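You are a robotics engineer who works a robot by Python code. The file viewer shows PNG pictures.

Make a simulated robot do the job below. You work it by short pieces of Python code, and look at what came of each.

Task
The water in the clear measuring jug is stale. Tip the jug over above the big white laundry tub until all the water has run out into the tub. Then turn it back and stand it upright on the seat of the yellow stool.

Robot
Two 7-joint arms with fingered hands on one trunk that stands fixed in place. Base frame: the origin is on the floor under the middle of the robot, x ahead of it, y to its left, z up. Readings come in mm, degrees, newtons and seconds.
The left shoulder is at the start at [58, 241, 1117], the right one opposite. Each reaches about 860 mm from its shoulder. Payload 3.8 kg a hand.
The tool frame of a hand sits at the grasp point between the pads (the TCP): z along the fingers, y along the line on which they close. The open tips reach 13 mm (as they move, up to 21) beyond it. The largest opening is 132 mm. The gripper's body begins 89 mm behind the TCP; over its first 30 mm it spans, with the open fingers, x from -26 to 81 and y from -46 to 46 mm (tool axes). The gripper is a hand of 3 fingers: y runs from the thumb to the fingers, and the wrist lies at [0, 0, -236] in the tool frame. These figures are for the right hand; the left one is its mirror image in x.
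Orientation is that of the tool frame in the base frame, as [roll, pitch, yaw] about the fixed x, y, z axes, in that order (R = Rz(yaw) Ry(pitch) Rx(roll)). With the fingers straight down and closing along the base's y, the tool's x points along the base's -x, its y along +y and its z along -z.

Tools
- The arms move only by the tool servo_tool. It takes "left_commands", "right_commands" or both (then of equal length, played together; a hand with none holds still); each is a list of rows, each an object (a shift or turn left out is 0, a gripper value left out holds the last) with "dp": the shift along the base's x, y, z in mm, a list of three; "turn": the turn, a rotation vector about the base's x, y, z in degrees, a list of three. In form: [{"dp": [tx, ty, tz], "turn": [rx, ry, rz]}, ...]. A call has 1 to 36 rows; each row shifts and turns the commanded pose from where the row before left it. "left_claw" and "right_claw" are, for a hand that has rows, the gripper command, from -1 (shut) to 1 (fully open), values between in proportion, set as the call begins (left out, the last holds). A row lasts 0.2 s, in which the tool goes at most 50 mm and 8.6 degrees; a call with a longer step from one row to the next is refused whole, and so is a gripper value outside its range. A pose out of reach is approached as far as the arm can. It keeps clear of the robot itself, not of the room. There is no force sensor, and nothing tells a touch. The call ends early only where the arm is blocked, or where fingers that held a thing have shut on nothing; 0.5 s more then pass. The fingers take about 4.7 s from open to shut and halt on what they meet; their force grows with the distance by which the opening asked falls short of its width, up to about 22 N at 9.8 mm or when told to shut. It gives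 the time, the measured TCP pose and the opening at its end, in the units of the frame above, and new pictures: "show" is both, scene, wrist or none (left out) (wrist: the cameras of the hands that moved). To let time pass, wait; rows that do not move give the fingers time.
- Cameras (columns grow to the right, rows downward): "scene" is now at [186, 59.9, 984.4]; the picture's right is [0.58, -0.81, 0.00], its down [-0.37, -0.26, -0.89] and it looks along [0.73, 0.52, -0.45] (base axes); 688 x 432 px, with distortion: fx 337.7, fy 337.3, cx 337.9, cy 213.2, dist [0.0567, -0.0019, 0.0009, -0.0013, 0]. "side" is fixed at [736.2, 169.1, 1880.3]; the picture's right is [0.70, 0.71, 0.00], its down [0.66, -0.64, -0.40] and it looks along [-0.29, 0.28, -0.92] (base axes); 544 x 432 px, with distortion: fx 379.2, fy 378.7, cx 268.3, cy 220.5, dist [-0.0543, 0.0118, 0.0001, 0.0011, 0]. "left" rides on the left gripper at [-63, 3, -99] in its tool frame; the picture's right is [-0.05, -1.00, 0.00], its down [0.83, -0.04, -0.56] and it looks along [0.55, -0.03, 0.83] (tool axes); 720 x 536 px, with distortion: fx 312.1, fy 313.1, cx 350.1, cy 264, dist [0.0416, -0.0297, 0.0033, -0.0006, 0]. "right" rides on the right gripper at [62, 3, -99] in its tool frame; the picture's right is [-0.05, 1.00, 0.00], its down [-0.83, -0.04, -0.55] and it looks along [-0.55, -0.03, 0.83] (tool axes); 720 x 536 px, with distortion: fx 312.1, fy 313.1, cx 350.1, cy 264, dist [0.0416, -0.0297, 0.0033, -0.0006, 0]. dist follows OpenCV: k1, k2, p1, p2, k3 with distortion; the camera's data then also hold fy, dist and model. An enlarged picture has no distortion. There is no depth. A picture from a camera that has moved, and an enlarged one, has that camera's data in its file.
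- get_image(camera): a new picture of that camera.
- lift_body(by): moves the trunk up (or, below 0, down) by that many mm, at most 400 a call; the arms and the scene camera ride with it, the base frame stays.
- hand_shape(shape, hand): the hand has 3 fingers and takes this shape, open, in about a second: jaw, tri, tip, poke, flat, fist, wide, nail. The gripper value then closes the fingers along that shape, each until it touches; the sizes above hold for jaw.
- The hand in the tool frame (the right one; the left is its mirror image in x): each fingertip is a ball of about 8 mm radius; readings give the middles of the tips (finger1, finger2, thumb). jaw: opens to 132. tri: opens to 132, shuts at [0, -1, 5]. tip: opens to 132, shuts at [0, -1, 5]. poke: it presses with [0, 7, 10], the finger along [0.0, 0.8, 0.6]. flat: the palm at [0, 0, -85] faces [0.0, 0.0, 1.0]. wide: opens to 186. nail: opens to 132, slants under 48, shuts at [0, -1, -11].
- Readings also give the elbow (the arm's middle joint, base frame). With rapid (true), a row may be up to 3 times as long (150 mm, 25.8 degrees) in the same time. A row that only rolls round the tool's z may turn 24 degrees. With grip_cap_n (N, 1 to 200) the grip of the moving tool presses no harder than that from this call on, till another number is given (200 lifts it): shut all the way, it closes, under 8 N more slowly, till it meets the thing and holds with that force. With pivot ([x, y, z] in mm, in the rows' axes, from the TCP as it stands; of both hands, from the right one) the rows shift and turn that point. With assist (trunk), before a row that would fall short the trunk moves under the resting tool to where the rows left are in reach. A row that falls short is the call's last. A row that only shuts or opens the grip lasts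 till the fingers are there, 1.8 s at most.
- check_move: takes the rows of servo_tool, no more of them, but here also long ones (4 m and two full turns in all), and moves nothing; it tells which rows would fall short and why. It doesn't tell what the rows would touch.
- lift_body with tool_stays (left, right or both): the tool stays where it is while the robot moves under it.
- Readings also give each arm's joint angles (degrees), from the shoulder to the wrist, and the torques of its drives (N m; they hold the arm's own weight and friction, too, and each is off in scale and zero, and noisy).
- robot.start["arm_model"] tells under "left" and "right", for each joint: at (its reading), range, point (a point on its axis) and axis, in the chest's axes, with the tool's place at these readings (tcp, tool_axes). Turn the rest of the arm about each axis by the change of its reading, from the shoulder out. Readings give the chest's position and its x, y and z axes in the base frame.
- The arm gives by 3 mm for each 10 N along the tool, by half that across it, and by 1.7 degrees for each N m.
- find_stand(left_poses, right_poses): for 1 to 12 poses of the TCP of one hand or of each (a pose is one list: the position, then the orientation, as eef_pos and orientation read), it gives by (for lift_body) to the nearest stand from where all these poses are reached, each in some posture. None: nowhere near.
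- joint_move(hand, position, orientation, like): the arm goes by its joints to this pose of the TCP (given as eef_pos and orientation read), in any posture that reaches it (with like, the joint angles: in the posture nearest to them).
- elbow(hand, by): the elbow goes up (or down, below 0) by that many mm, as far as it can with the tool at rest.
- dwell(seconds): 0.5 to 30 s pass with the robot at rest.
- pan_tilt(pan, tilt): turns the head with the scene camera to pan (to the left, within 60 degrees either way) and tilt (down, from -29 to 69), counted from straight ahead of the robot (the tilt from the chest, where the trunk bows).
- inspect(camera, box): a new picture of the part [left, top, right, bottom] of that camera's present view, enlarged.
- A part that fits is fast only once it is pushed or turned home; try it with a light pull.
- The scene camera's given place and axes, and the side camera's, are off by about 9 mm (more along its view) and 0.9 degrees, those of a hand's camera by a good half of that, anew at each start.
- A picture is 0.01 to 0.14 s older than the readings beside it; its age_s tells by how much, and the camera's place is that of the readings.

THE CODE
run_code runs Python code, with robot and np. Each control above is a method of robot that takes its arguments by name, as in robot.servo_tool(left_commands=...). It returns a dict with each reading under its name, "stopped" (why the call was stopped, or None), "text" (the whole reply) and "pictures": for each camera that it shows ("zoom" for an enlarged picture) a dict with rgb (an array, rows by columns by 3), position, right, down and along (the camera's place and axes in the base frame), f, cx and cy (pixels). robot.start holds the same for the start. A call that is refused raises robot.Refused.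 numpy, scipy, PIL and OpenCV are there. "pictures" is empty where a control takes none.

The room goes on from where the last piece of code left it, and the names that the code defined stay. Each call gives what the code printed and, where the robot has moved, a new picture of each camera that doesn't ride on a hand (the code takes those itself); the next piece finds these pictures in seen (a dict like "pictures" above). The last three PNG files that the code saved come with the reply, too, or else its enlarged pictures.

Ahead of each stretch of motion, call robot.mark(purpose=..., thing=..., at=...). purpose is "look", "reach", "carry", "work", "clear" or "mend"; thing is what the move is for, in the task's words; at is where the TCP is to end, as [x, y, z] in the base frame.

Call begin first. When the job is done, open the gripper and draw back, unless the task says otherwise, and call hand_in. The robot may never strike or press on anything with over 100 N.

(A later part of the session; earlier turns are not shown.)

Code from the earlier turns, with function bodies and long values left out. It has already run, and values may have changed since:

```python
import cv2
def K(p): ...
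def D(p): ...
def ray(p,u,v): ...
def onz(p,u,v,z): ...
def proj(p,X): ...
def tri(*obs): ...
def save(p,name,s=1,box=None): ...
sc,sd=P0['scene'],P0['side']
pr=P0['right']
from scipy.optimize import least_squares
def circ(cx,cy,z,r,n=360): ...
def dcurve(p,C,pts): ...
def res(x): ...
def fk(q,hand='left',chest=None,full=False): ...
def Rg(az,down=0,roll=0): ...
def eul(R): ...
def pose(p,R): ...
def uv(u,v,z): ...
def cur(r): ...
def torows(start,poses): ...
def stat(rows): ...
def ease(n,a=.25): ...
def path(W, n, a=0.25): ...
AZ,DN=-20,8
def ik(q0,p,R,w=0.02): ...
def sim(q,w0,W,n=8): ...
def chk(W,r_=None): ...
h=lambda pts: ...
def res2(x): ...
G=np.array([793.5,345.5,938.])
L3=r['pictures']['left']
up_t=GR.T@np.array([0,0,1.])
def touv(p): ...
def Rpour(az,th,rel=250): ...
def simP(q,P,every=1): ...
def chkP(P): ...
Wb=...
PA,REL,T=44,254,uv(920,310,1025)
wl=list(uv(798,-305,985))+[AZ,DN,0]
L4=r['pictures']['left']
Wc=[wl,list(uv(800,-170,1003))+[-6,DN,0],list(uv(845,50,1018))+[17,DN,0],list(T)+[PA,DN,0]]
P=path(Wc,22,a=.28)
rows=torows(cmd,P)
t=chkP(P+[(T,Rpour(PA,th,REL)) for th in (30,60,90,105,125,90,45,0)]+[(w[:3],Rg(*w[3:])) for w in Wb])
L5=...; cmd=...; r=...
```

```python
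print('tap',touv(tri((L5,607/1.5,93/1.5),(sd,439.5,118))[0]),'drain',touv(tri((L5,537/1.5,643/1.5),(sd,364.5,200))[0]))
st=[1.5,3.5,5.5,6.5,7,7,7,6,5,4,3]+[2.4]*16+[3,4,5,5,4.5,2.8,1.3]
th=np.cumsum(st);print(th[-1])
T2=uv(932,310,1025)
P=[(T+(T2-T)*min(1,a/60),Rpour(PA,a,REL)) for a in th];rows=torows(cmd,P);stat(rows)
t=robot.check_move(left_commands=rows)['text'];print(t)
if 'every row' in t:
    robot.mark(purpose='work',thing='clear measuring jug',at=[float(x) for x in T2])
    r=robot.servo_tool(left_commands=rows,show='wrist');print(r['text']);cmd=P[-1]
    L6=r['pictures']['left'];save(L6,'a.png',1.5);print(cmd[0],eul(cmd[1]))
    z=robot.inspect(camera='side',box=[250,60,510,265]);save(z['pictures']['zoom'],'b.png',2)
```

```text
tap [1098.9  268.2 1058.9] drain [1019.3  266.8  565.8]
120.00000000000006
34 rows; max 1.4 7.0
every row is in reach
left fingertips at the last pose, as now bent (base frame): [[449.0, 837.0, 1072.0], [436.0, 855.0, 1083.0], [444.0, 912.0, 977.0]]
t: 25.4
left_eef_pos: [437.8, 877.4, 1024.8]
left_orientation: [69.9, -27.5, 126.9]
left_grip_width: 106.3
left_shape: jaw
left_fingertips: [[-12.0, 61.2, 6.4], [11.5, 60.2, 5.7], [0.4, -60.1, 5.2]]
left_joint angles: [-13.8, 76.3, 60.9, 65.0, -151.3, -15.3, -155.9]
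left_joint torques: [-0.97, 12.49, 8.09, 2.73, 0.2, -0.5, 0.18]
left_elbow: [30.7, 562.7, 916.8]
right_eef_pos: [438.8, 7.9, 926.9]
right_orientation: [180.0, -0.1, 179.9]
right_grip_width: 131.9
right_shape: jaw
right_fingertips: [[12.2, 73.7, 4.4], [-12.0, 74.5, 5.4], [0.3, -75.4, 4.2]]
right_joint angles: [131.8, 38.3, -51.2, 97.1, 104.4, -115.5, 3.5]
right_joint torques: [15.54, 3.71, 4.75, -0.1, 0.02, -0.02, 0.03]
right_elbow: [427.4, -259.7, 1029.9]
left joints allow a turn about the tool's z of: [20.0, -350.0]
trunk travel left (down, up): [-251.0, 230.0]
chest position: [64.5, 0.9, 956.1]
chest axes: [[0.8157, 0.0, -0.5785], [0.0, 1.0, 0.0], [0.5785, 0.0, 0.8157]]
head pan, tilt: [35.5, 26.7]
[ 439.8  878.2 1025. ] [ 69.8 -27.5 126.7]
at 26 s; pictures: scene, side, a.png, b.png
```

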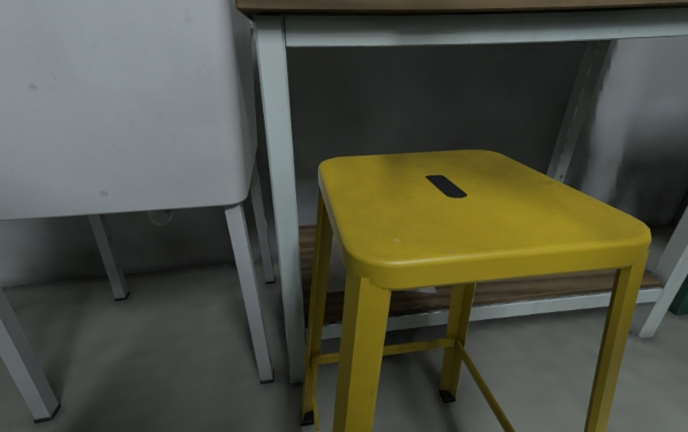

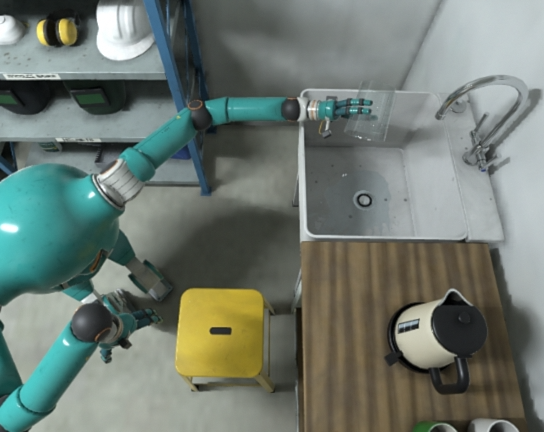

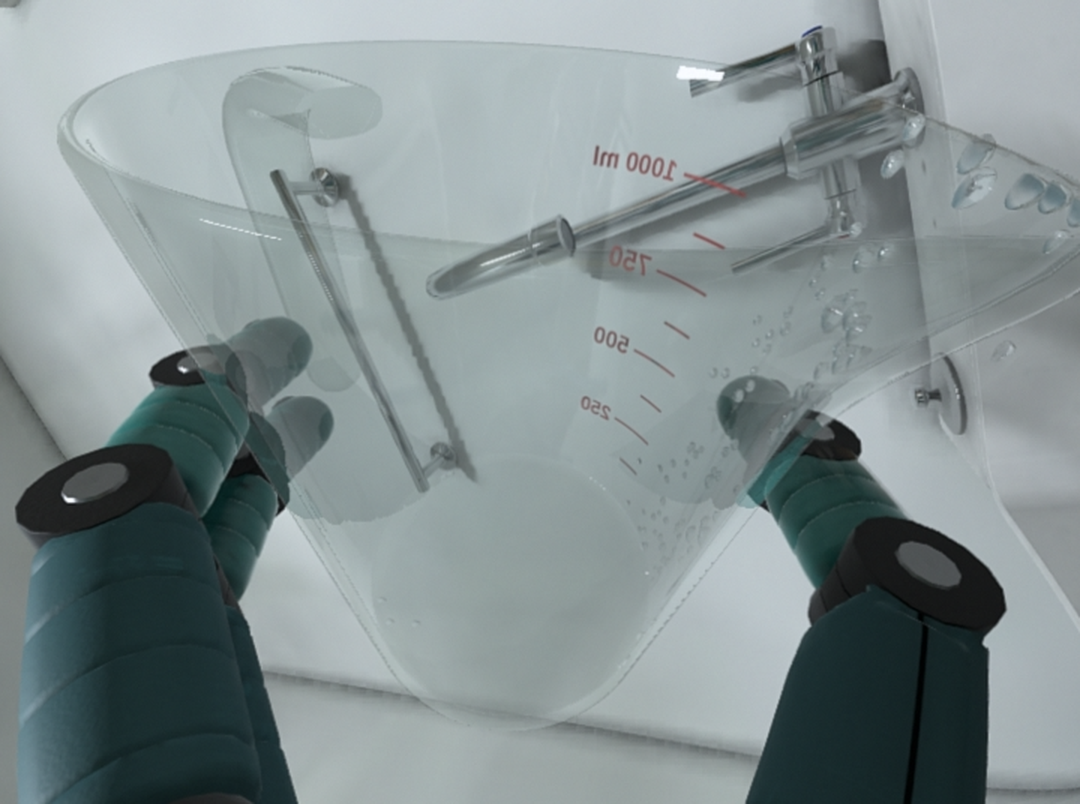

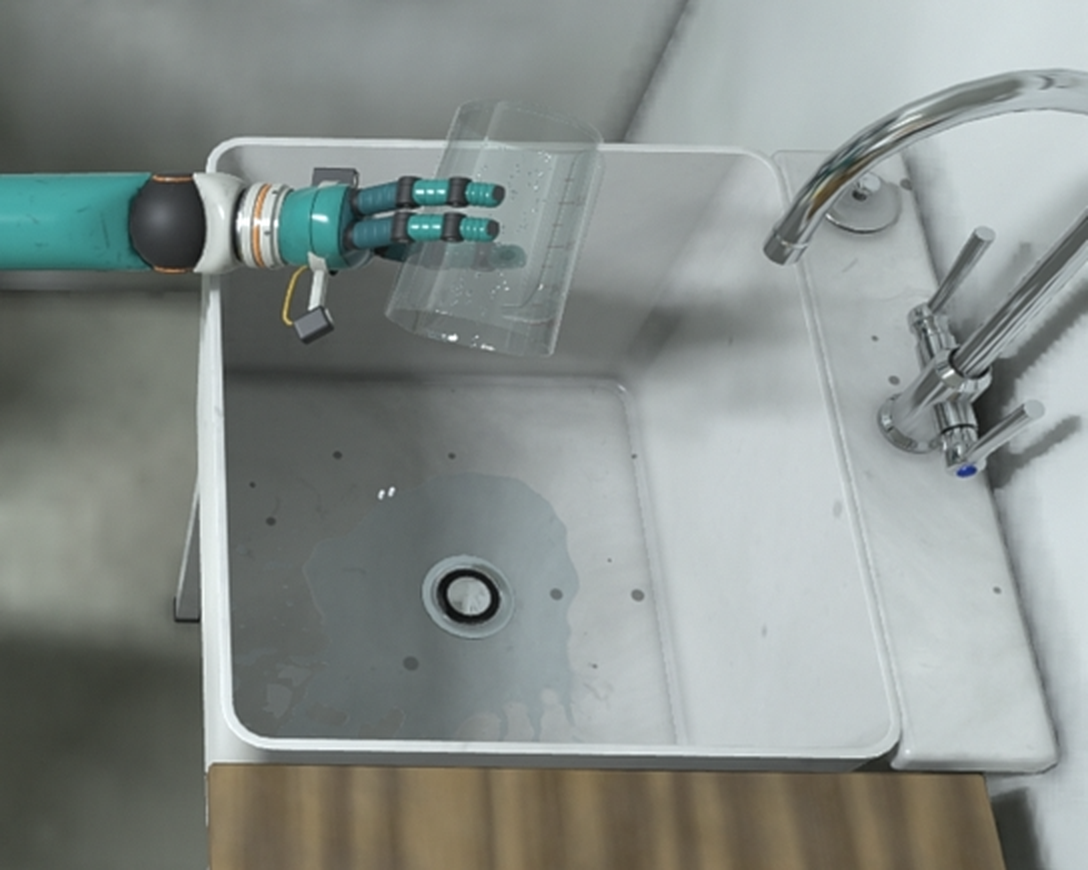

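```python
r=robot.dwell(seconds=2.5)
L7=robot.get_image(camera='left')['pictures']['left'];save(L7,'a.png',1.5)
S2=robot.get_image(camera='scene')['pictures']['scene']
z=robot.inspect(camera='scene',box=[300,120,670,320]);ZS=z['pictures']['zoom'];save(ZS,'b.png',2)
save(pr,'c.png',4,box=(330,10,570,260))
```

```text
at 28 s; pictures: scene, side, a.png, b.png, c.png
```

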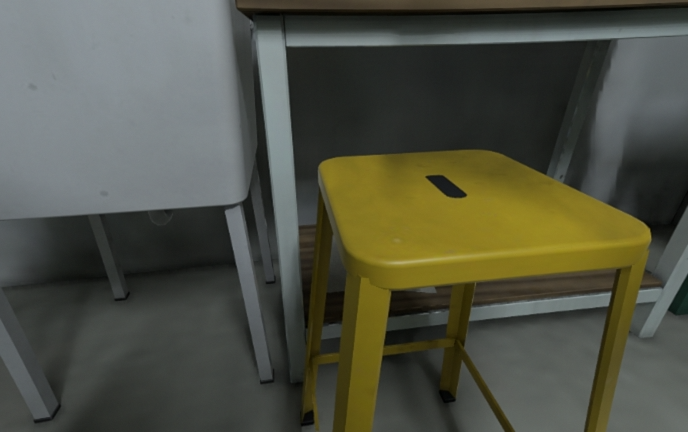

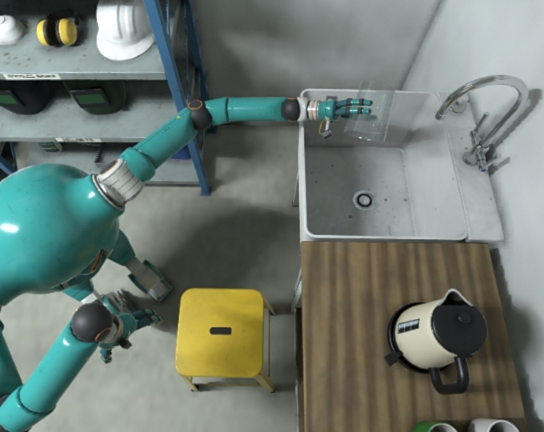

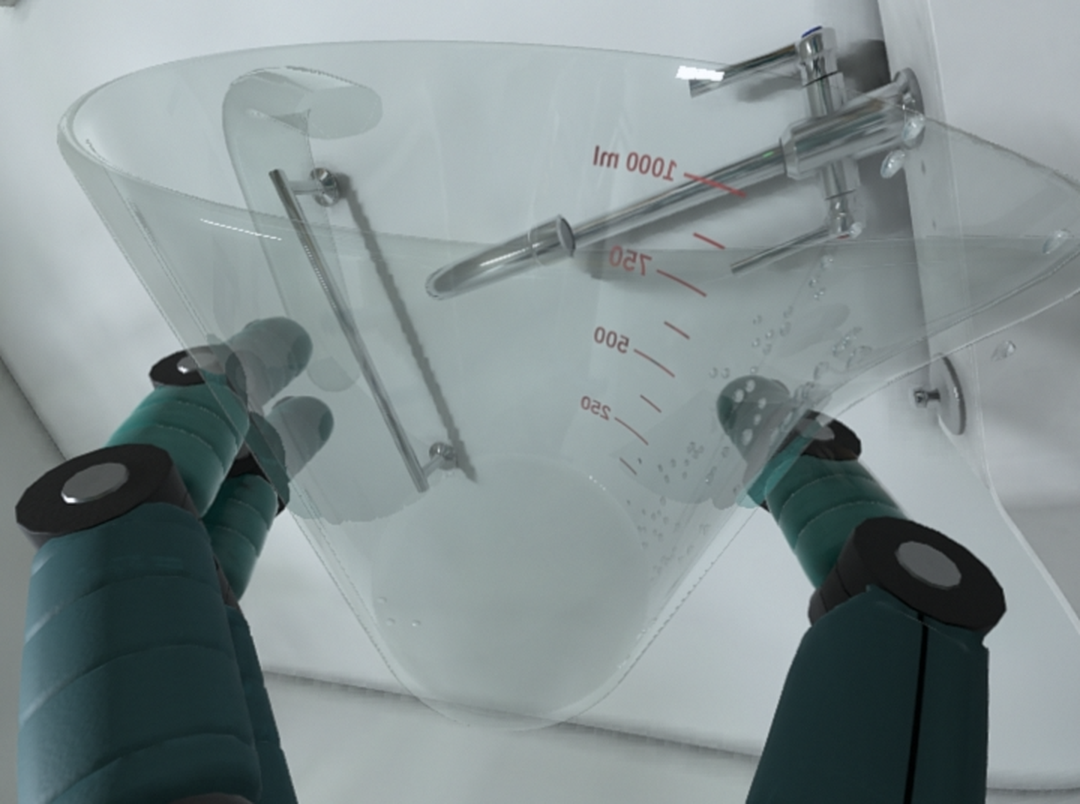

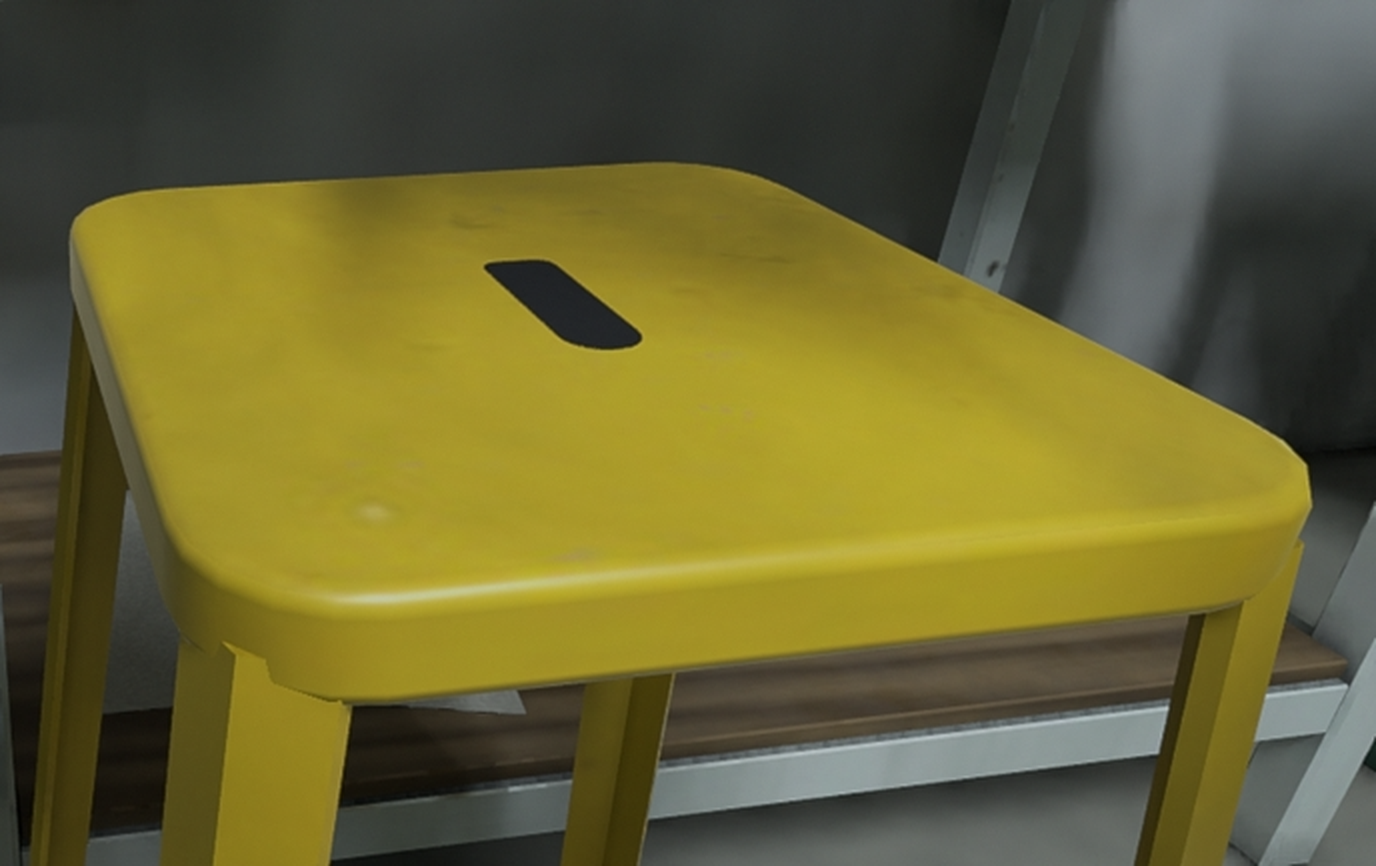

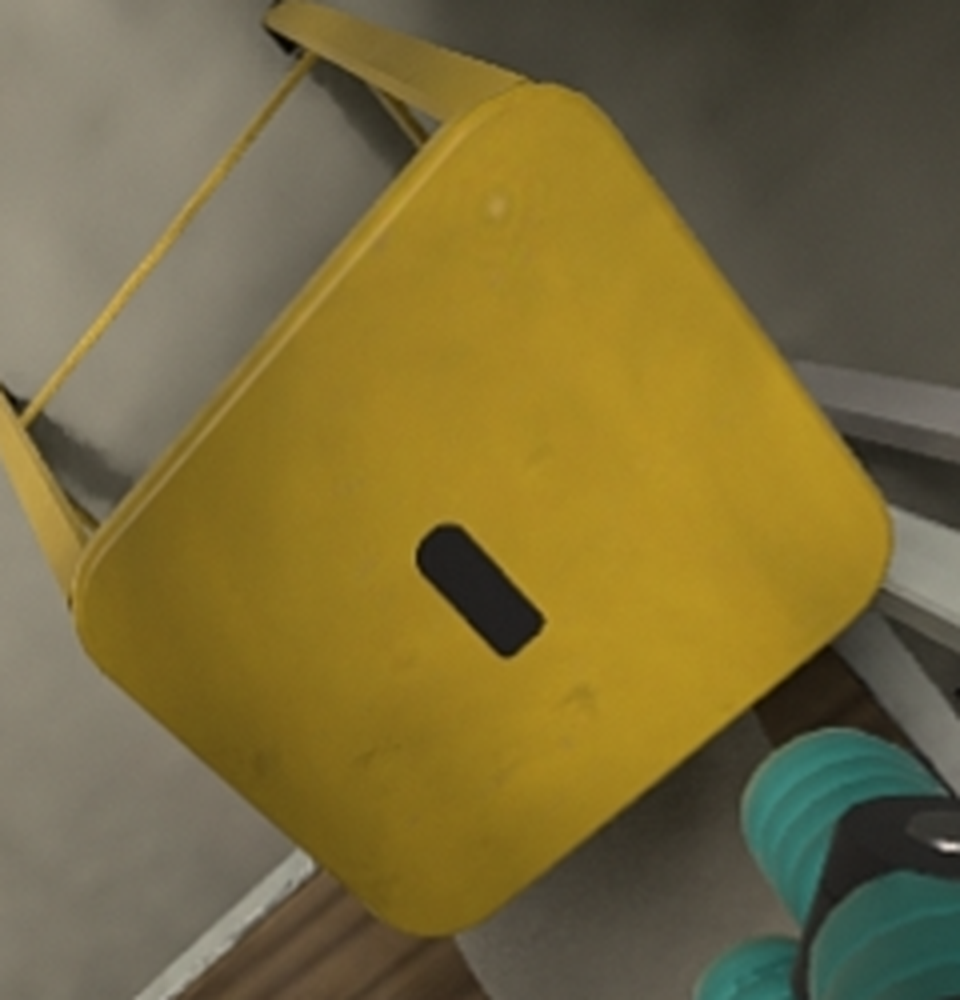

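```python
e=ease(19,a=.2)
Pu=[(T2+(T-T2)*s_,Rpour(PA,120*(1-s_),REL)) for s_ in e];rows1=torows(cmd,Pu);stat(rows1)
SA=-48
ws=[528,172,758,SA,DN,0]
Wk=[list(T)+[PA,DN,0],list(uv(815,30,1012))+[9,DN,0],list(uv(650,-160,980))+[-29,DN,0],list(uv(545,-222,880))+[-44,DN,0],ws]
Pk=path(Wk,28,a=.27);rows2=torows(Pu[-1],Pk);stat(rows2)
t1=robot.check_move(left_commands=rows1)['text'].split('\n')[0]
t2=chkP(Pu[3::3]+Pk+[([528,172,725],Rg(SA,DN))]);print(t1,'|',t2)
q=simP(r['left_joint angles'],Pu,19);q=simP(q,Pk,2)
ok='every row' in t1 and 'every row' in t2 and max(np.linalg.norm(x['dp']) for x in rows2)<50
if ok:
    robot.mark(purpose='work',thing='clear measuring jug',at=[float(x) for x in T])
    r=robot.servo_tool(left_commands=rows1,show='wrist');cmd=Pu[-1];print(r['stopped'],r['left_eef_pos'],r['left_joint angles'])
    save(r['pictures']['left'],'c.png')
    if r['stopped'] is None and np.linalg.norm(cur(r)[0]-T)<6 and 'every row' in robot.check_move(left_commands=rows2)['text']:
        robot.mark(purpose='carry',thing='clear measuring jug',at=[528,172,730])
        r=robot.servo_tool(left_commands=rows2,show='wrist');cmd=Pk[-1];print(r['text'])
        L8=r['pictures']['left'];save(L8,'a.png',1.5)
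        z=robot.inspect(camera='scene',box=[300,30,620,240]);ZS2=z['pictures']['zoom'];save(ZS2,'b.png',2)
```

```text
19 rows; max 0.8 7.7
28 rows; max 43.1 6.5
every row is in reach | every row is in reach
[  35.   69.   74.   81. -144.   61.  -95.] 0.0 tcp [ 920.  310. 1025.] el [487. 279. 837.] wr [ 686.  314. 1058.] lip [ 875.  258. 1094.]
[  35.   69.   73.   82. -144.   61.  -94.] 0.0 tcp [ 918.  302. 1025.] el [487. 278. 835.] wr [ 685.  309. 1058.] lip [ 873.  250. 1094.]
[  36.   68.   71.   86. -142.   63.  -93.] 0.0 tcp [ 911.  265. 1025.] el [487. 274. 828.] wr [ 678.  287. 1058.] lip [ 862.  216. 1094.]
[  37.   66.   67.   93. -139.   65.  -91.] 0.0 tcp [ 896.  201. 1023.] el [487. 267. 818.] wr [ 667.  251. 1056.] lip [ 841.  159. 1092.]
[  38.   64.   63.  100. -134.   67.  -89.] 0.0 tcp [ 870.  127. 1019.] el [487. 258. 807.] wr [ 652.  212. 1052.] lip [ 809.   93. 1088.]
[  39.   62.   59.  106. -128.   68.  -89.] 0.0 tcp [ 834.   58. 1014.] el [486. 250. 797.] wr [ 635.  180. 1047.] lip [ 769.   35. 1083.]
[  40.   60.   56.  112. -120.   69.  -89.] 0.0 tcp [ 788.   -4. 1009.] el [484. 243. 788.] wr [ 615.  153. 1042.] lip [ 719.  -14. 1078.]
[  42.   59.   51.  117. -112.   69.  -91.] 0.0 tcp [ 735.  -67. 1001.] el [486. 232. 780.] wr [ 601.  124. 1034.] lip [ 666.  -62. 1070.]
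[  44.   57.   45.  119. -104.   68.  -94.] 0.0 tcp [ 682. -127.  990.] el [488. 215. 772.] wr [ 592.   89. 1023.] lip [ 616. -107. 1059.]
[  46.   54.   38.  122. -101.   66.  -97.] 0.0 tcp [ 631. -176.  970.] el [486. 197. 758.] wr [ 580.   53. 1003.] lip [ 570. -144. 1039.]
[  43.   46.   32.  127.  -99.   63. -103.] 0.0 tcp [ 574. -207.  918.] el [457. 190. 722.] wr [557.  26. 951.] lip [ 518. -167.  988.]
[  38.   39.   26.  129. -101.   59. -111.] 0.0 tcp [ 532. -230.  858.] el [417. 191. 688.] wr [533.   4. 890.] lip [ 479. -185.  927.]
[  33.   33.   20.  128. -102.   56. -120.] 0.0 tcp [ 507. -244.  801.] el [378. 193. 665.] wr [517. -11. 834.] lip [ 456. -198.  870.]
[  31.   30.   16.  126. -102.   53. -127.] 0.0 tcp [ 497. -251.  766.] el [356. 196. 655.] wr [509. -17. 799.] lip [ 446. -204.  835.]
[  30.   29.   16.  126. -102.   53. -128.] 0.0 tcp [ 495. -252.  758.] el [350. 196. 653.] wr [507. -18. 791.] lip [ 444. -205.  827.]
None [431.1, 868.0, 1026.6] [37.9, 68.9, 74.5, 81.3, -145.9, 63.3, -97.2]
t: 38.0
left_eef_pos: [528.1, 170.1, 757.6]
left_orientation: [-177.6, 81.8, 134.6]
left_grip_width: 106.2
left_shape: jaw
left_fingertips: [[-11.7, 62.1, 5.9], [11.5, 60.2, 5.7], [-0.1, -59.3, 4.6]]
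left_joint angles: [31.9, 23.3, 18.5, 126.2, -104.3, 58.6, -128.9]
left_joint torques: [7.37, 5.3, 2.9, 7.63, 0.71, -0.84, 0.05]
left_elbow: [111.5, 360.4, 642.7]
right_eef_pos: [438.9, 7.9, 926.9]
right_orientation: [180.0, -0.1, 179.9]
right_grip_width: 131.9
right_shape: jaw
right_fingertips: [[12.2, 73.7, 4.4], [-12.0, 74.5, 5.4], [0.3, -75.4, 4.2]]
right_joint angles: [131.5, 38.3, -51.3, 97.2, 104.2, -115.4, 3.4]
right_joint torques: [15.22, 4.15, 4.93, -0.29, 0.04, 0.0, -0.02]
right_elbow: [425.9, -258.1, 1028.4]
left joints allow a turn about the tool's z of: [50.0, -320.0]
trunk travel left (down, up): [-251.0, 230.0]
chest position: [63.0, -0.7, 956.3]
chest axes: [[0.8165, 0.0, -0.5773], [0.0, 1.0, 0.0], [0.5773, 0.0, 0.8165]]
head pan, tilt: [35.5, 26.7]
at 38 s; pictures: scene, side, c.png, a.png, b.png
```

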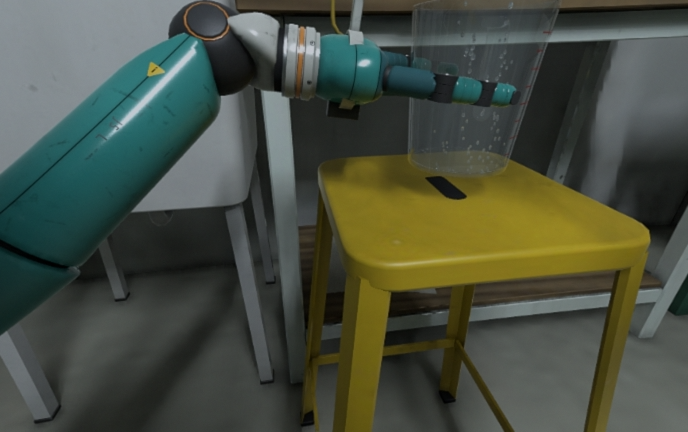

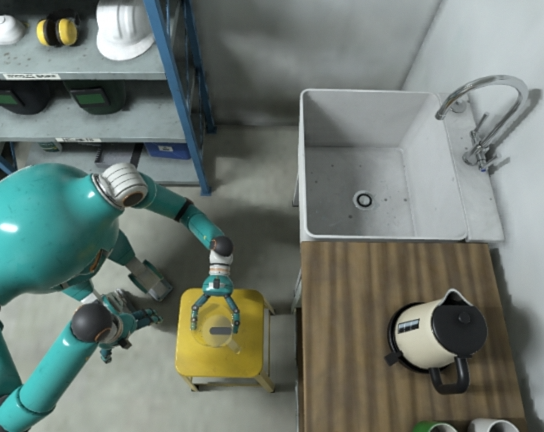

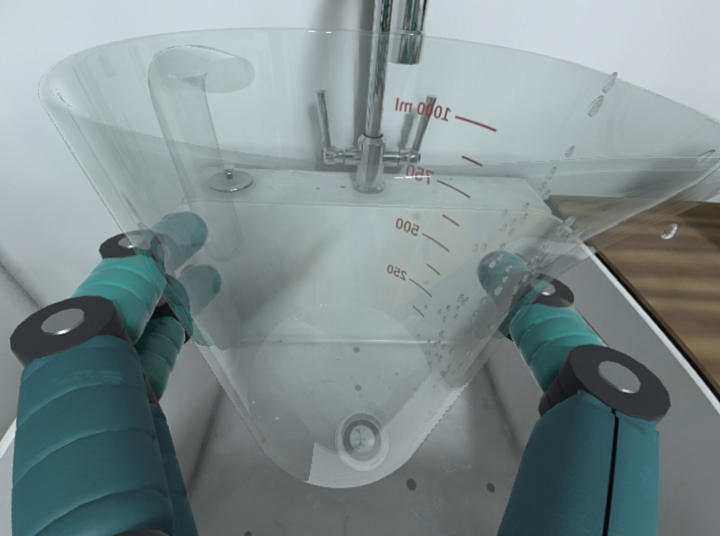

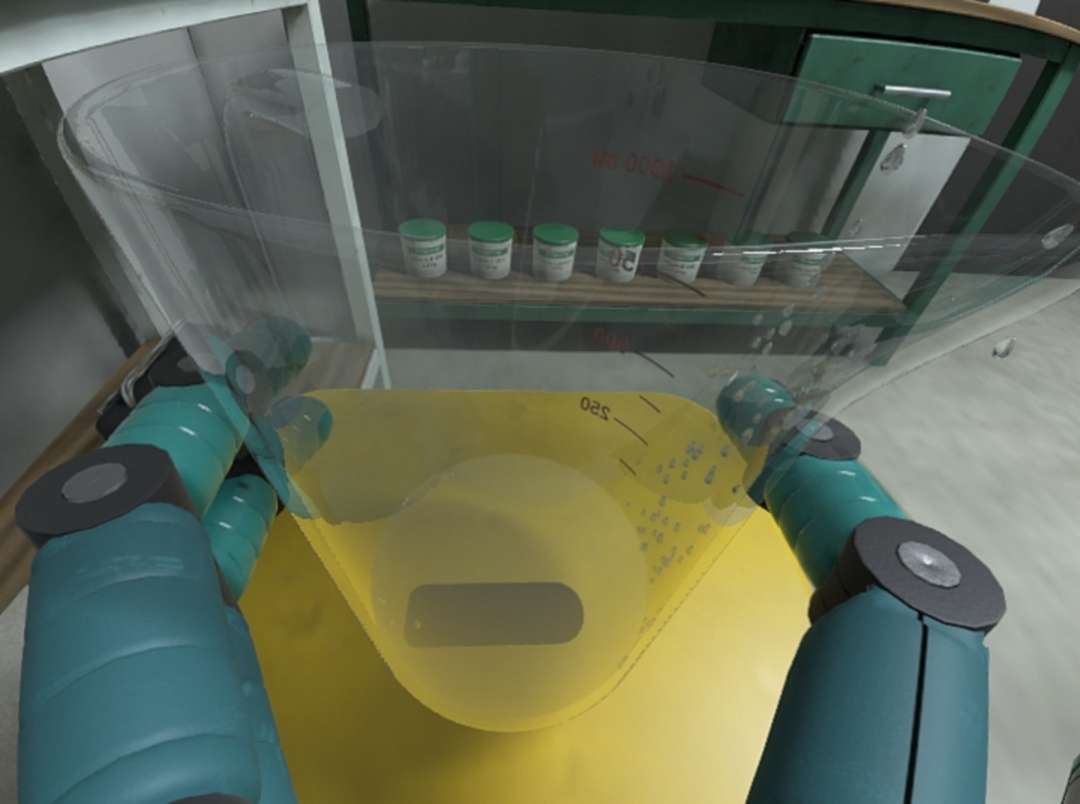

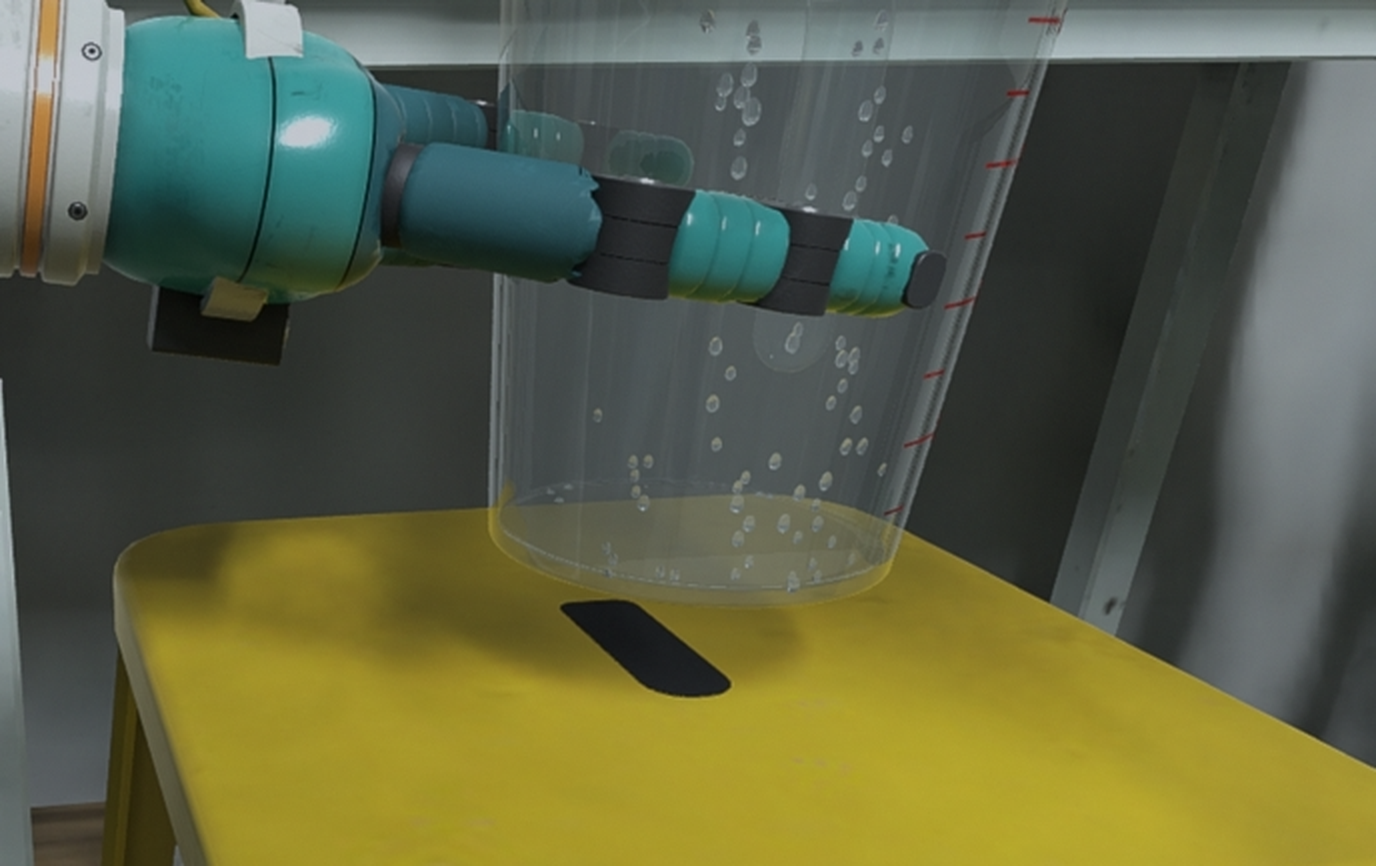

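```python
p,R=cur(r)
print('slot',tri((L8,494/1.5,613/1.5),(ZS2,642/2,645/2)),tri((L8,494/1.5,613/1.5),(ZS2,642/2,645/2),(pr,450,157)))
print('base',tri((L8,508/1.5,566/1.5),(ZS2,692/2,538/2)))
def circ3(c,n,rr,N=1500):
    n=np.array(n)/np.linalg.norm(n);a=np.cross(n,[1,0,0]);a/=np.linalg.norm(a);b=np.cross(n,a);t=np.linspace(0,2*np.pi,N)[:,None]
    return np.array(c)+rr*(np.cos(t)*a+np.sin(t)*b)
z=robot.inspect(camera='scene',box=[370,0,590,205]);ZS3=z['pictures']['zoom']
h15=lambda pts:[((u+.5)/1.5-.5,(v+.5)/1.5-.5) for u,v in pts]
bs=h([(489,525),(520,562),(600,590),(700,604),(780,605),(850,594),(888,572)])
bl=h15([(515,732),(440,713),(590,708),(400,680),(630,668)])
s=least_squares(lambda x:dcurve(ZS2,circ3(x[:3],[0,0,1],x[3]),bs)+dcurve(L8,circ3(x[:3],[0,0,1],x[3]),bl),[528,170,690,49],diff_step=1e-4);print(s.x,s.fun)
im=ZS3['rgb'].copy()
for C in (circ3(s.x[:3],[0,0,1],s.x[3],50),circ3(s.x[:3]+[0,0,138],[0,0,1],s.x[3]+10.5,50)):
  for u,v in proj(ZS3,C): cv2.circle(im,(int(round(u)),int(round(v))),1,(255,0,0),-1)
save(im,'a.png',2)
print(R@up_t*100, proj(ZS2,[p+R@np.array(t) for t in r['left_fingertips']])*2)
save(((L3['rgb'].astype(float)+L8['rgb'])/2).astype(np.uint8),'b.png',1.5)
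```

```text
slot (array([527.5, 174.8, 654.9]), [7.0, 7.0]) (array([527.8, 174.3, 654.4]), [7.3, 6.6, 1.0])
base (array([527.3, 167.9, 685.4]), [9.2, 9.2])
[530.  167.4 693.1  57.9] [12.7  1.7  2.2  3.3  3.7  2.6  1.8  6.4  2.5  1.9  3.6  5.3]
[  0.3   0.5 100. ] [[628.8 191.9]
 [608.6 279.5]
 [838.8 302.3]]
at 38 s; pictures: a.png, b.png
```

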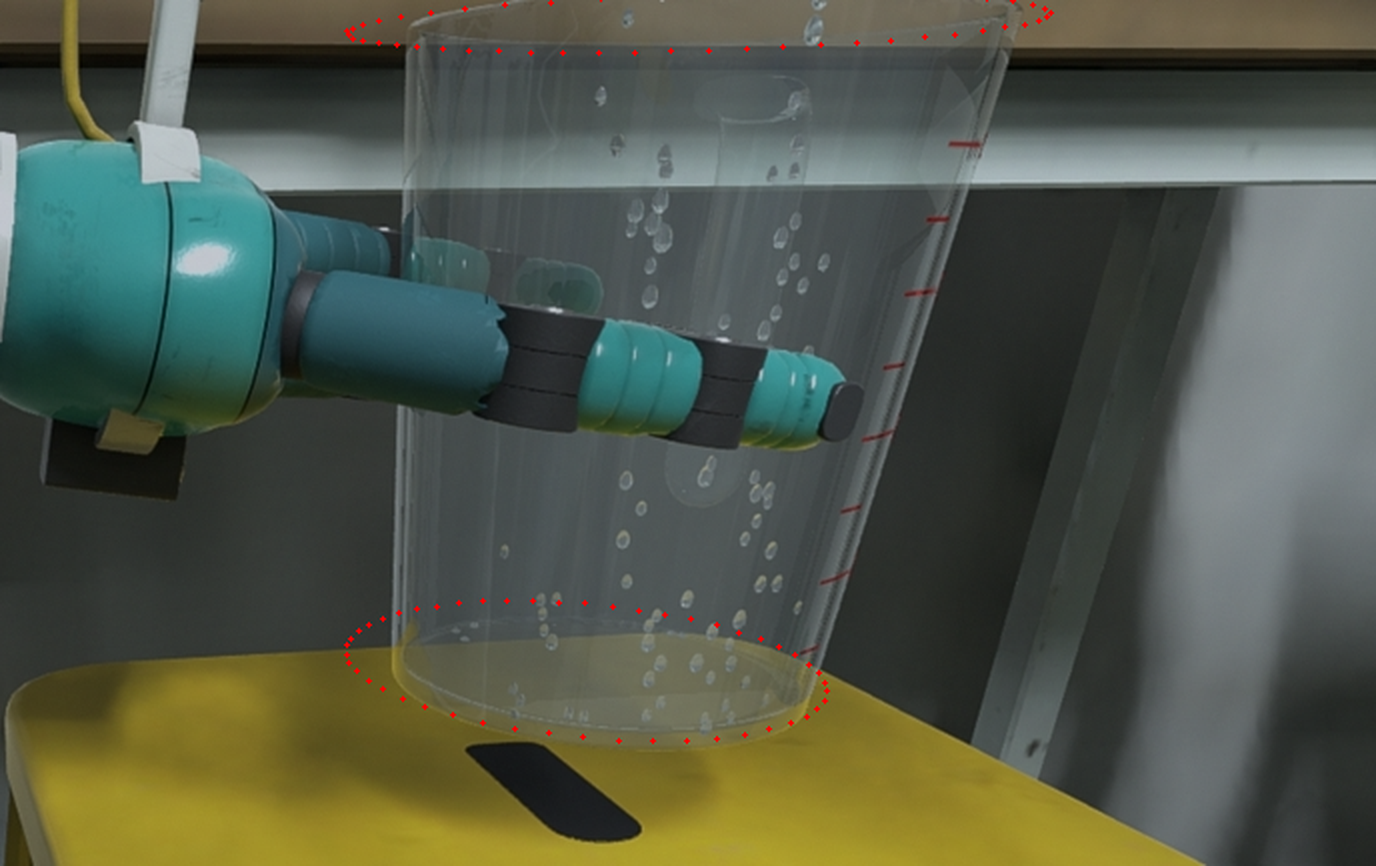

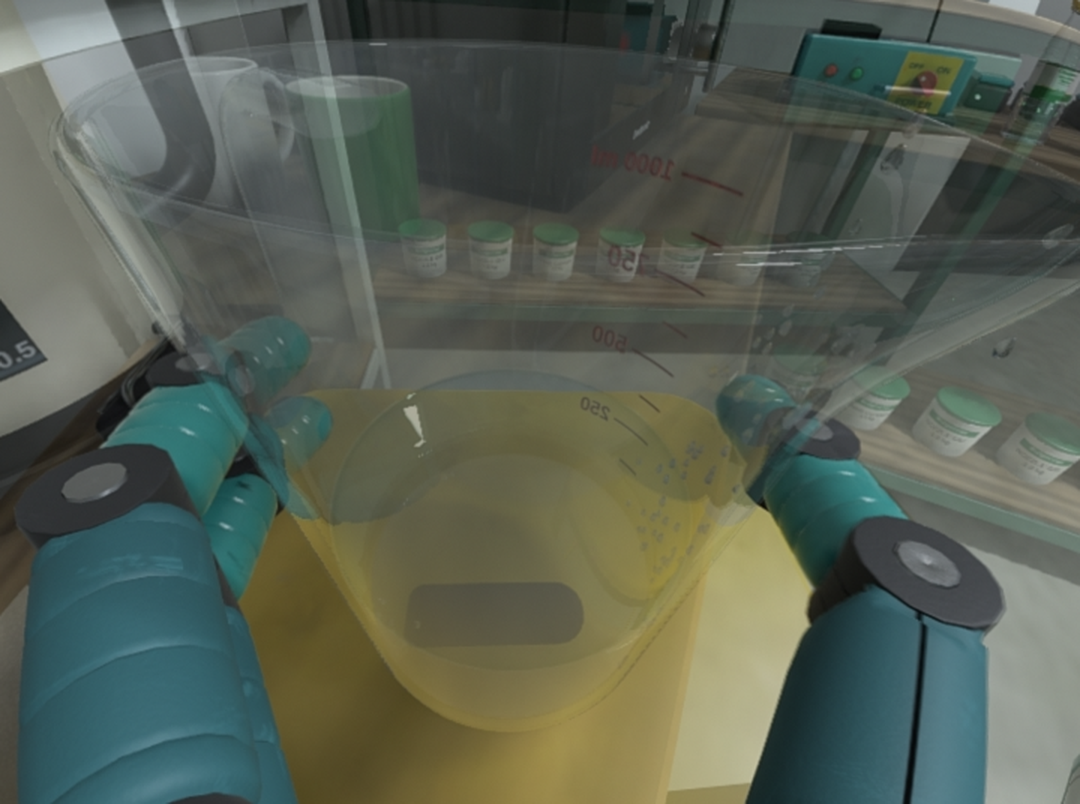

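```python
wd=[529,174,727,SA,DN,0]
P=path([ws,wd],7,a=.45);rows=torows(cmd,P);stat(rows)
robot.mark(purpose='carry',thing='clear measuring jug',at=wd[:3])
r=robot.servo_tool(left_commands=rows,show='wrist');cmd=P[-1];print('\n'.join(r['text'].split('\n')[:9]))
L9=r['pictures']['left'];save(L9,'a.png',1.5)
z=robot.inspect(camera='scene',box=[300,30,620,240]);ZS4=z['pictures']['zoom'];save(ZS4,'b.png',2)
```

```text
7 rows; max 7.4 0.0
t: 39.6
left_eef_pos: [527.4, 173.0, 728.3]
left_orientation: [-177.6, 81.8, 134.6]
left_grip_width: 106.2
left_shape: jaw
left_fingertips: [[-11.7, 62.1, 5.9], [11.5, 60.2, 5.7], [-0.1, -59.3, 4.6]]
left_joint angles: [29.5, 21.9, 17.5, 122.7, -101.7, 56.6, -135.9]
left_joint torques: [7.73, 4.69, 2.42, 7.79, 0.61, -0.73, 0.11]
left_elbow: [96.9, 352.0, 637.4]
at 40 s; pictures: scene, side, a.png, b.png
```

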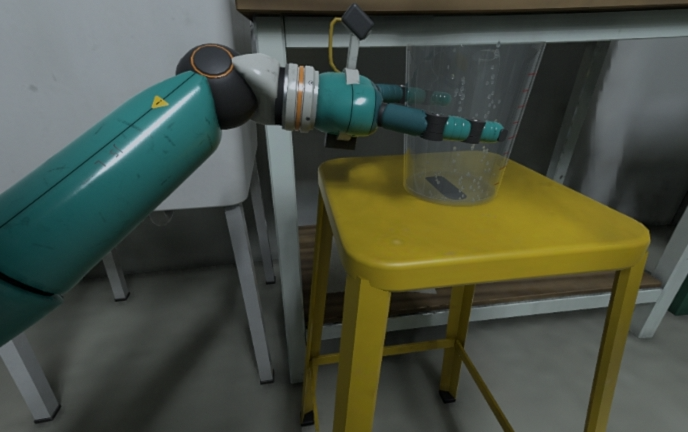

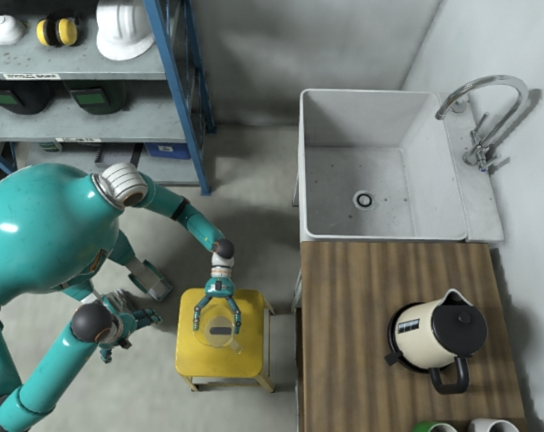

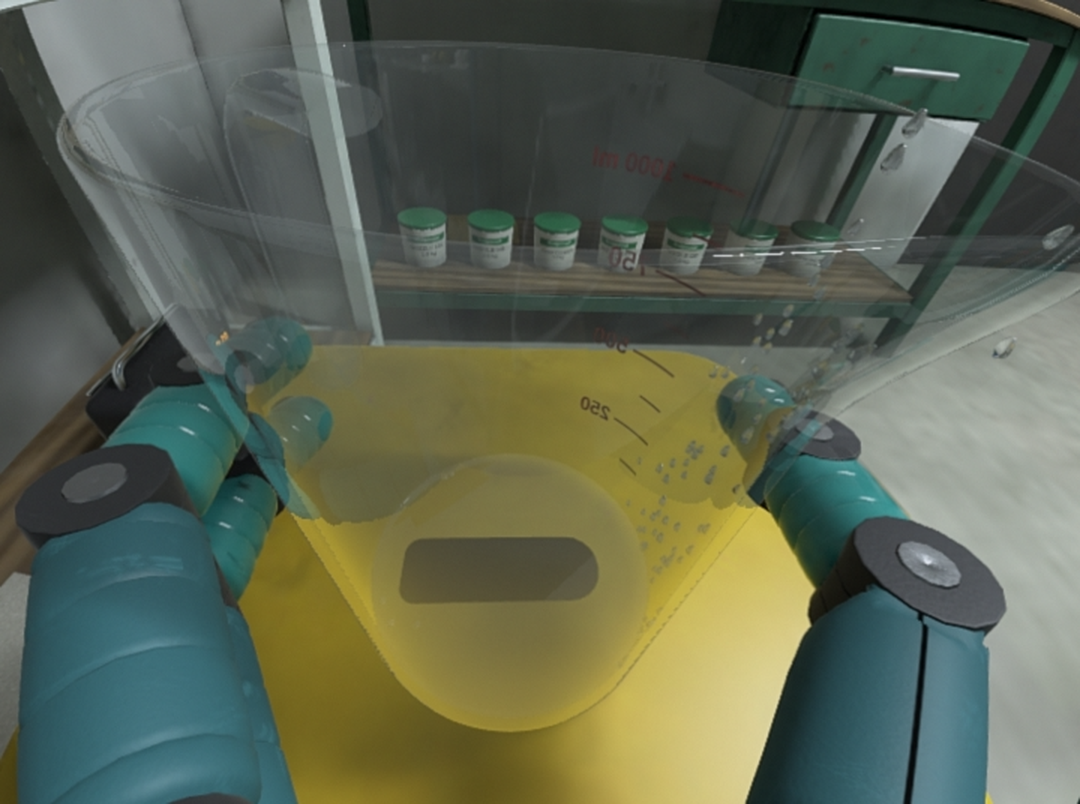

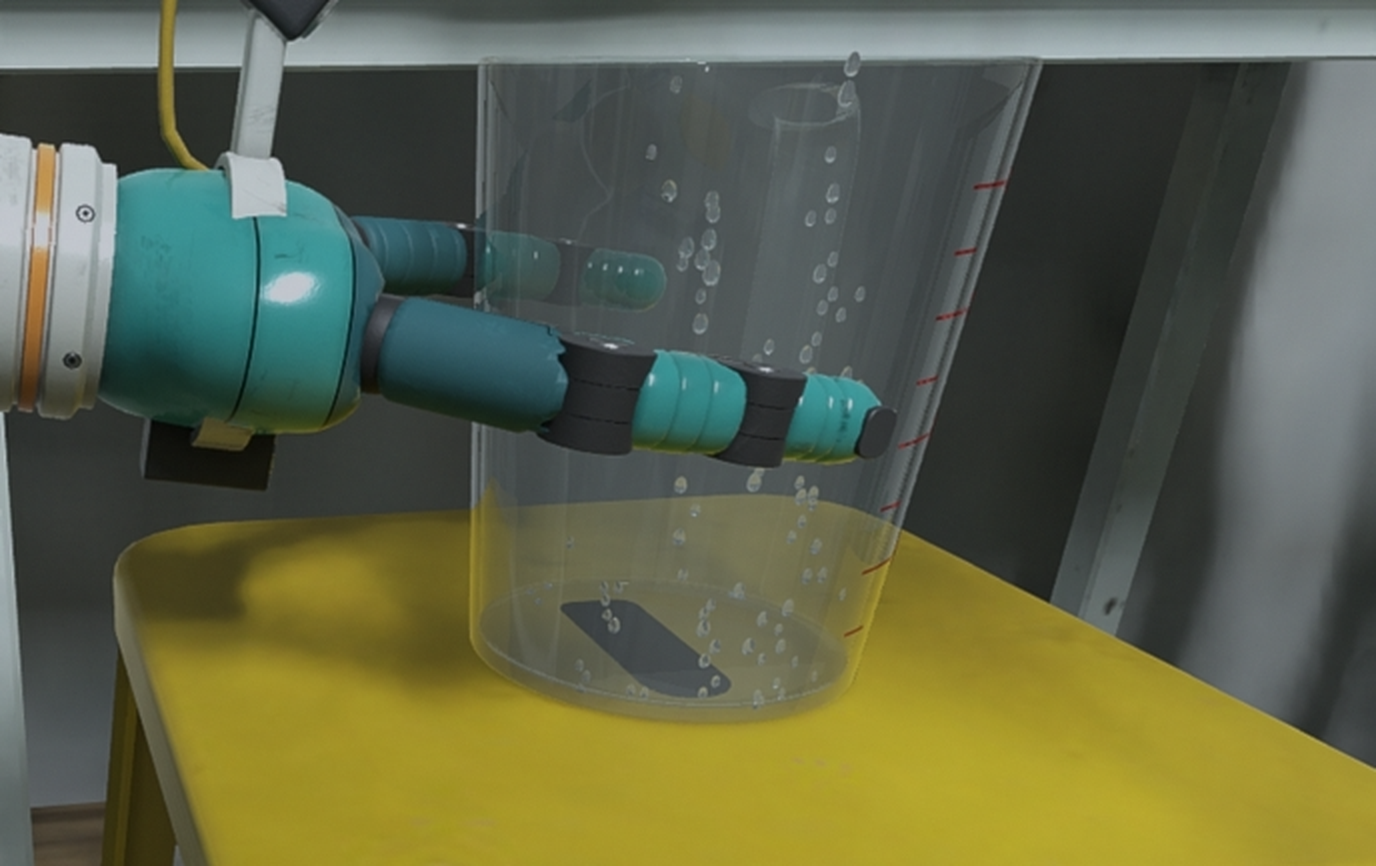

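```python
print('slot',tri((L9,499/1.5,569/1.5),(ZS4,642/2,645/2)),'base',tri((L9,508/1.5,566/1.5),(ZS4,660/2,651/2)))
wd=[529,174,724.5,SA,DN,0]
P=[(np.array([529,174,725.5]),Rg(SA,DN)),(np.array(wd[:3]),Rg(SA,DN))]
r=robot.servo_tool(left_commands=torows(cmd,P),show='wrist');cmd=P[-1];print('\n'.join(r['text'].split('\n')[:9]))
z=robot.inspect(camera='scene',box=[300,30,620,240]);ZS5=z['pictures']['zoom'];save(ZS5,'b.png',2)
```

```text
slot (array([529.5, 175.2, 653.6]), [7.1, 7.1]) base (array([528.9, 170.8, 652.5]), [8.1, 8.1])
t: 40.2
left_eef_pos: [527.3, 173.0, 727.8]
left_orientation: [-178.9, 82.0, 133.3]
left_grip_width: 106.2
left_shape: jaw
left_fingertips: [[-11.7, 62.1, 5.9], [11.5, 60.2, 5.7], [-0.1, -59.3, 4.6]]
left_joint angles: [29.4, 21.8, 17.5, 122.5, -101.6, 56.4, -136.4]
left_joint torques: [4.39, 4.66, 1.74, 5.36, 0.18, -0.34, 0.13]
left_elbow: [96.9, 352.0, 637.4]
at 40 s; pictures: scene, side, b.png
```

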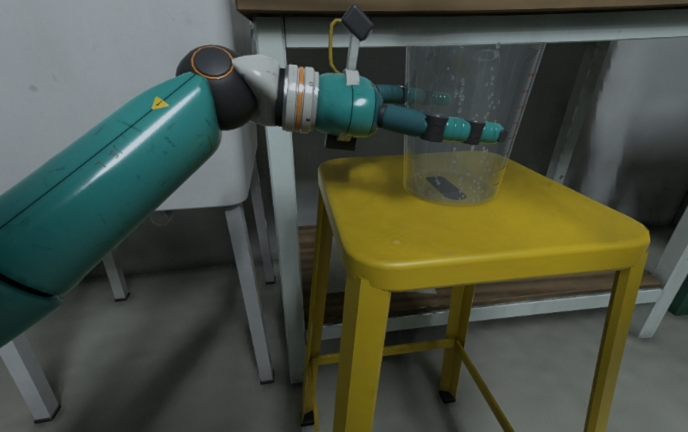

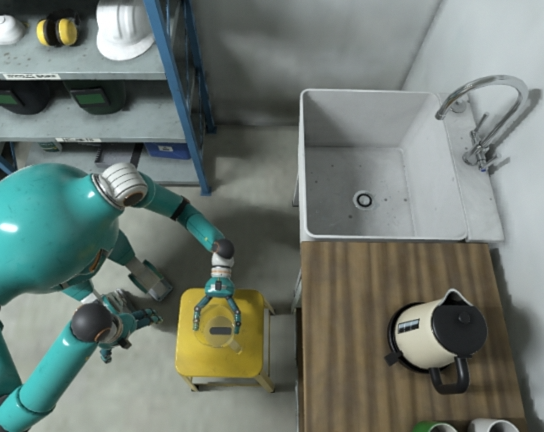

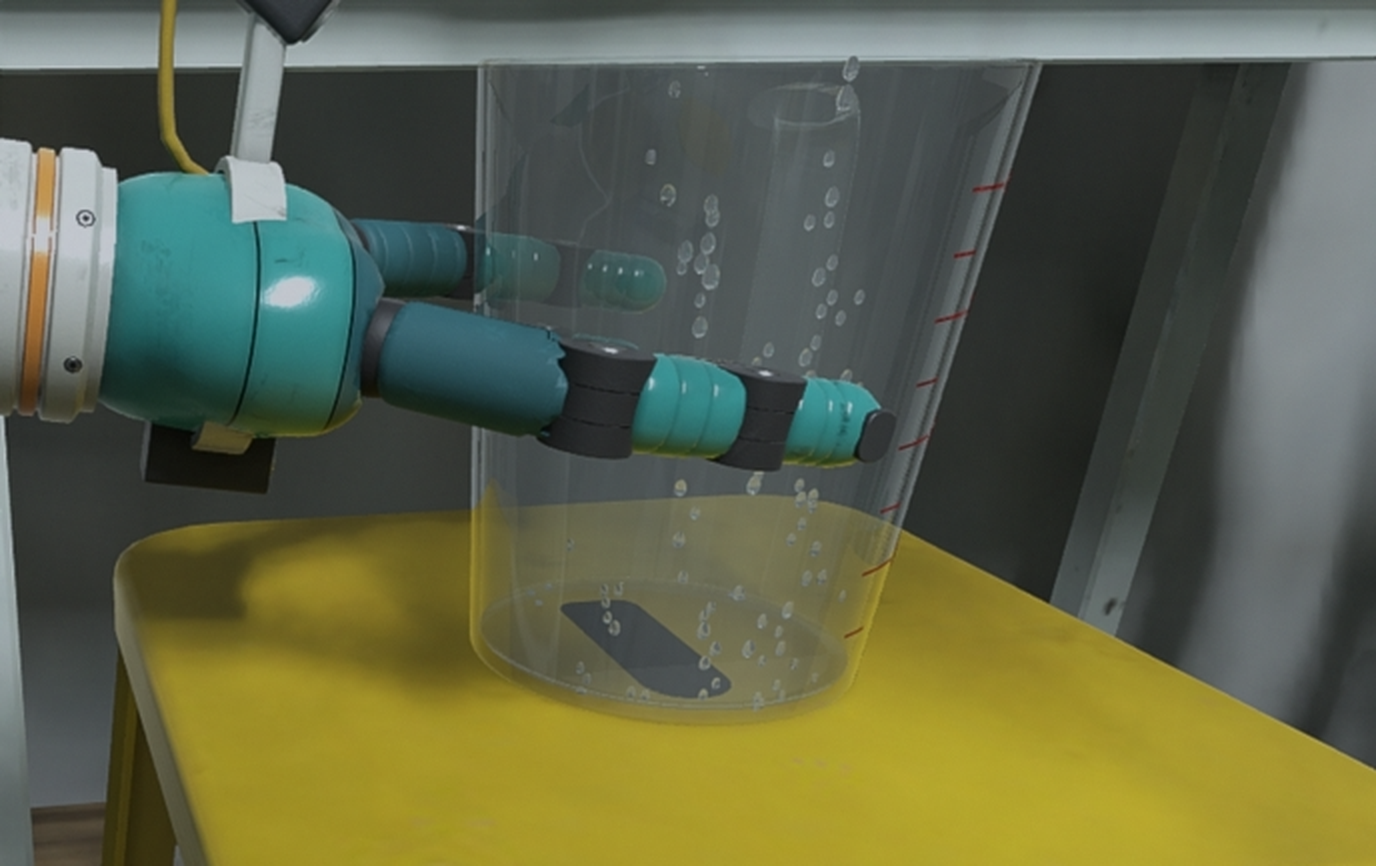

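```python
fs=Rg(SA,DN)[:,2]
E=np.array(wd[:3])-135*fs
P=path([wd,list(E)+[SA,DN,0]],9,a=.35);rows=torows(cmd,P);stat(rows)
t=robot.check_move(left_commands=rows)['text'];print(t)
if 'every row' in t:
    robot.mark(purpose='clear',thing='clear measuring jug',at=[float(x) for x in E])
    r=robot.servo_tool(left_commands=[{}],left_claw=1);print(r['left_grip_width'],r['left_fingertips'],r['left_eef_pos'])
    if r['left_grip_width']>128:
        r=robot.servo_tool(left_commands=rows,show='wrist');cmd=P[-1];print(r['stopped'],'\n'.join(r['text'].split('\n')[:9]))
        save(r['pictures']['left'],'a.png',1.5)
        z=robot.inspect(camera='scene',box=[300,30,620,240]);save(z['pictures']['zoom'],'b.png',2)
        z=robot.inspect(camera='side',box=[140,70,544,400]);save(z['pictures']['zoom'],'c.png',2)
```

```text
9 rows; max 21.7 0.0
every row is in reach
left fingertips at the last pose, as now bent (base frame): [[490.0, 309.0, 754.0], [486.0, 310.0, 730.0], [398.0, 230.0, 742.0]]
132.4 [[-12.7, 73.3, 6.4], [11.6, 73.4, 6.7], [0.0, -75.1, 4.3]] [526.7, 172.5, 725.4]
None t: 43.9
left_eef_pos: [438.7, 273.3, 743.0]
left_orientation: [-178.0, 81.8, 134.3]
left_grip_width: 132.4
left_shape: jaw
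left_fingertips: [[-12.7, 73.3, 6.4], [11.6, 73.4, 6.7], [0.0, -75.1, 4.3]]
left_joint angles: [14.1, 25.3, 36.1, 127.2, -79.6, 64.5, -144.8]
left_joint torques: [2.23, 6.44, 3.23, 6.1, 0.65, -0.49, 0.12]
left_elbow: [10.7, 392.8, 665.6]
at 44 s; pictures: scene, side, a.png, b.png, c.png
```

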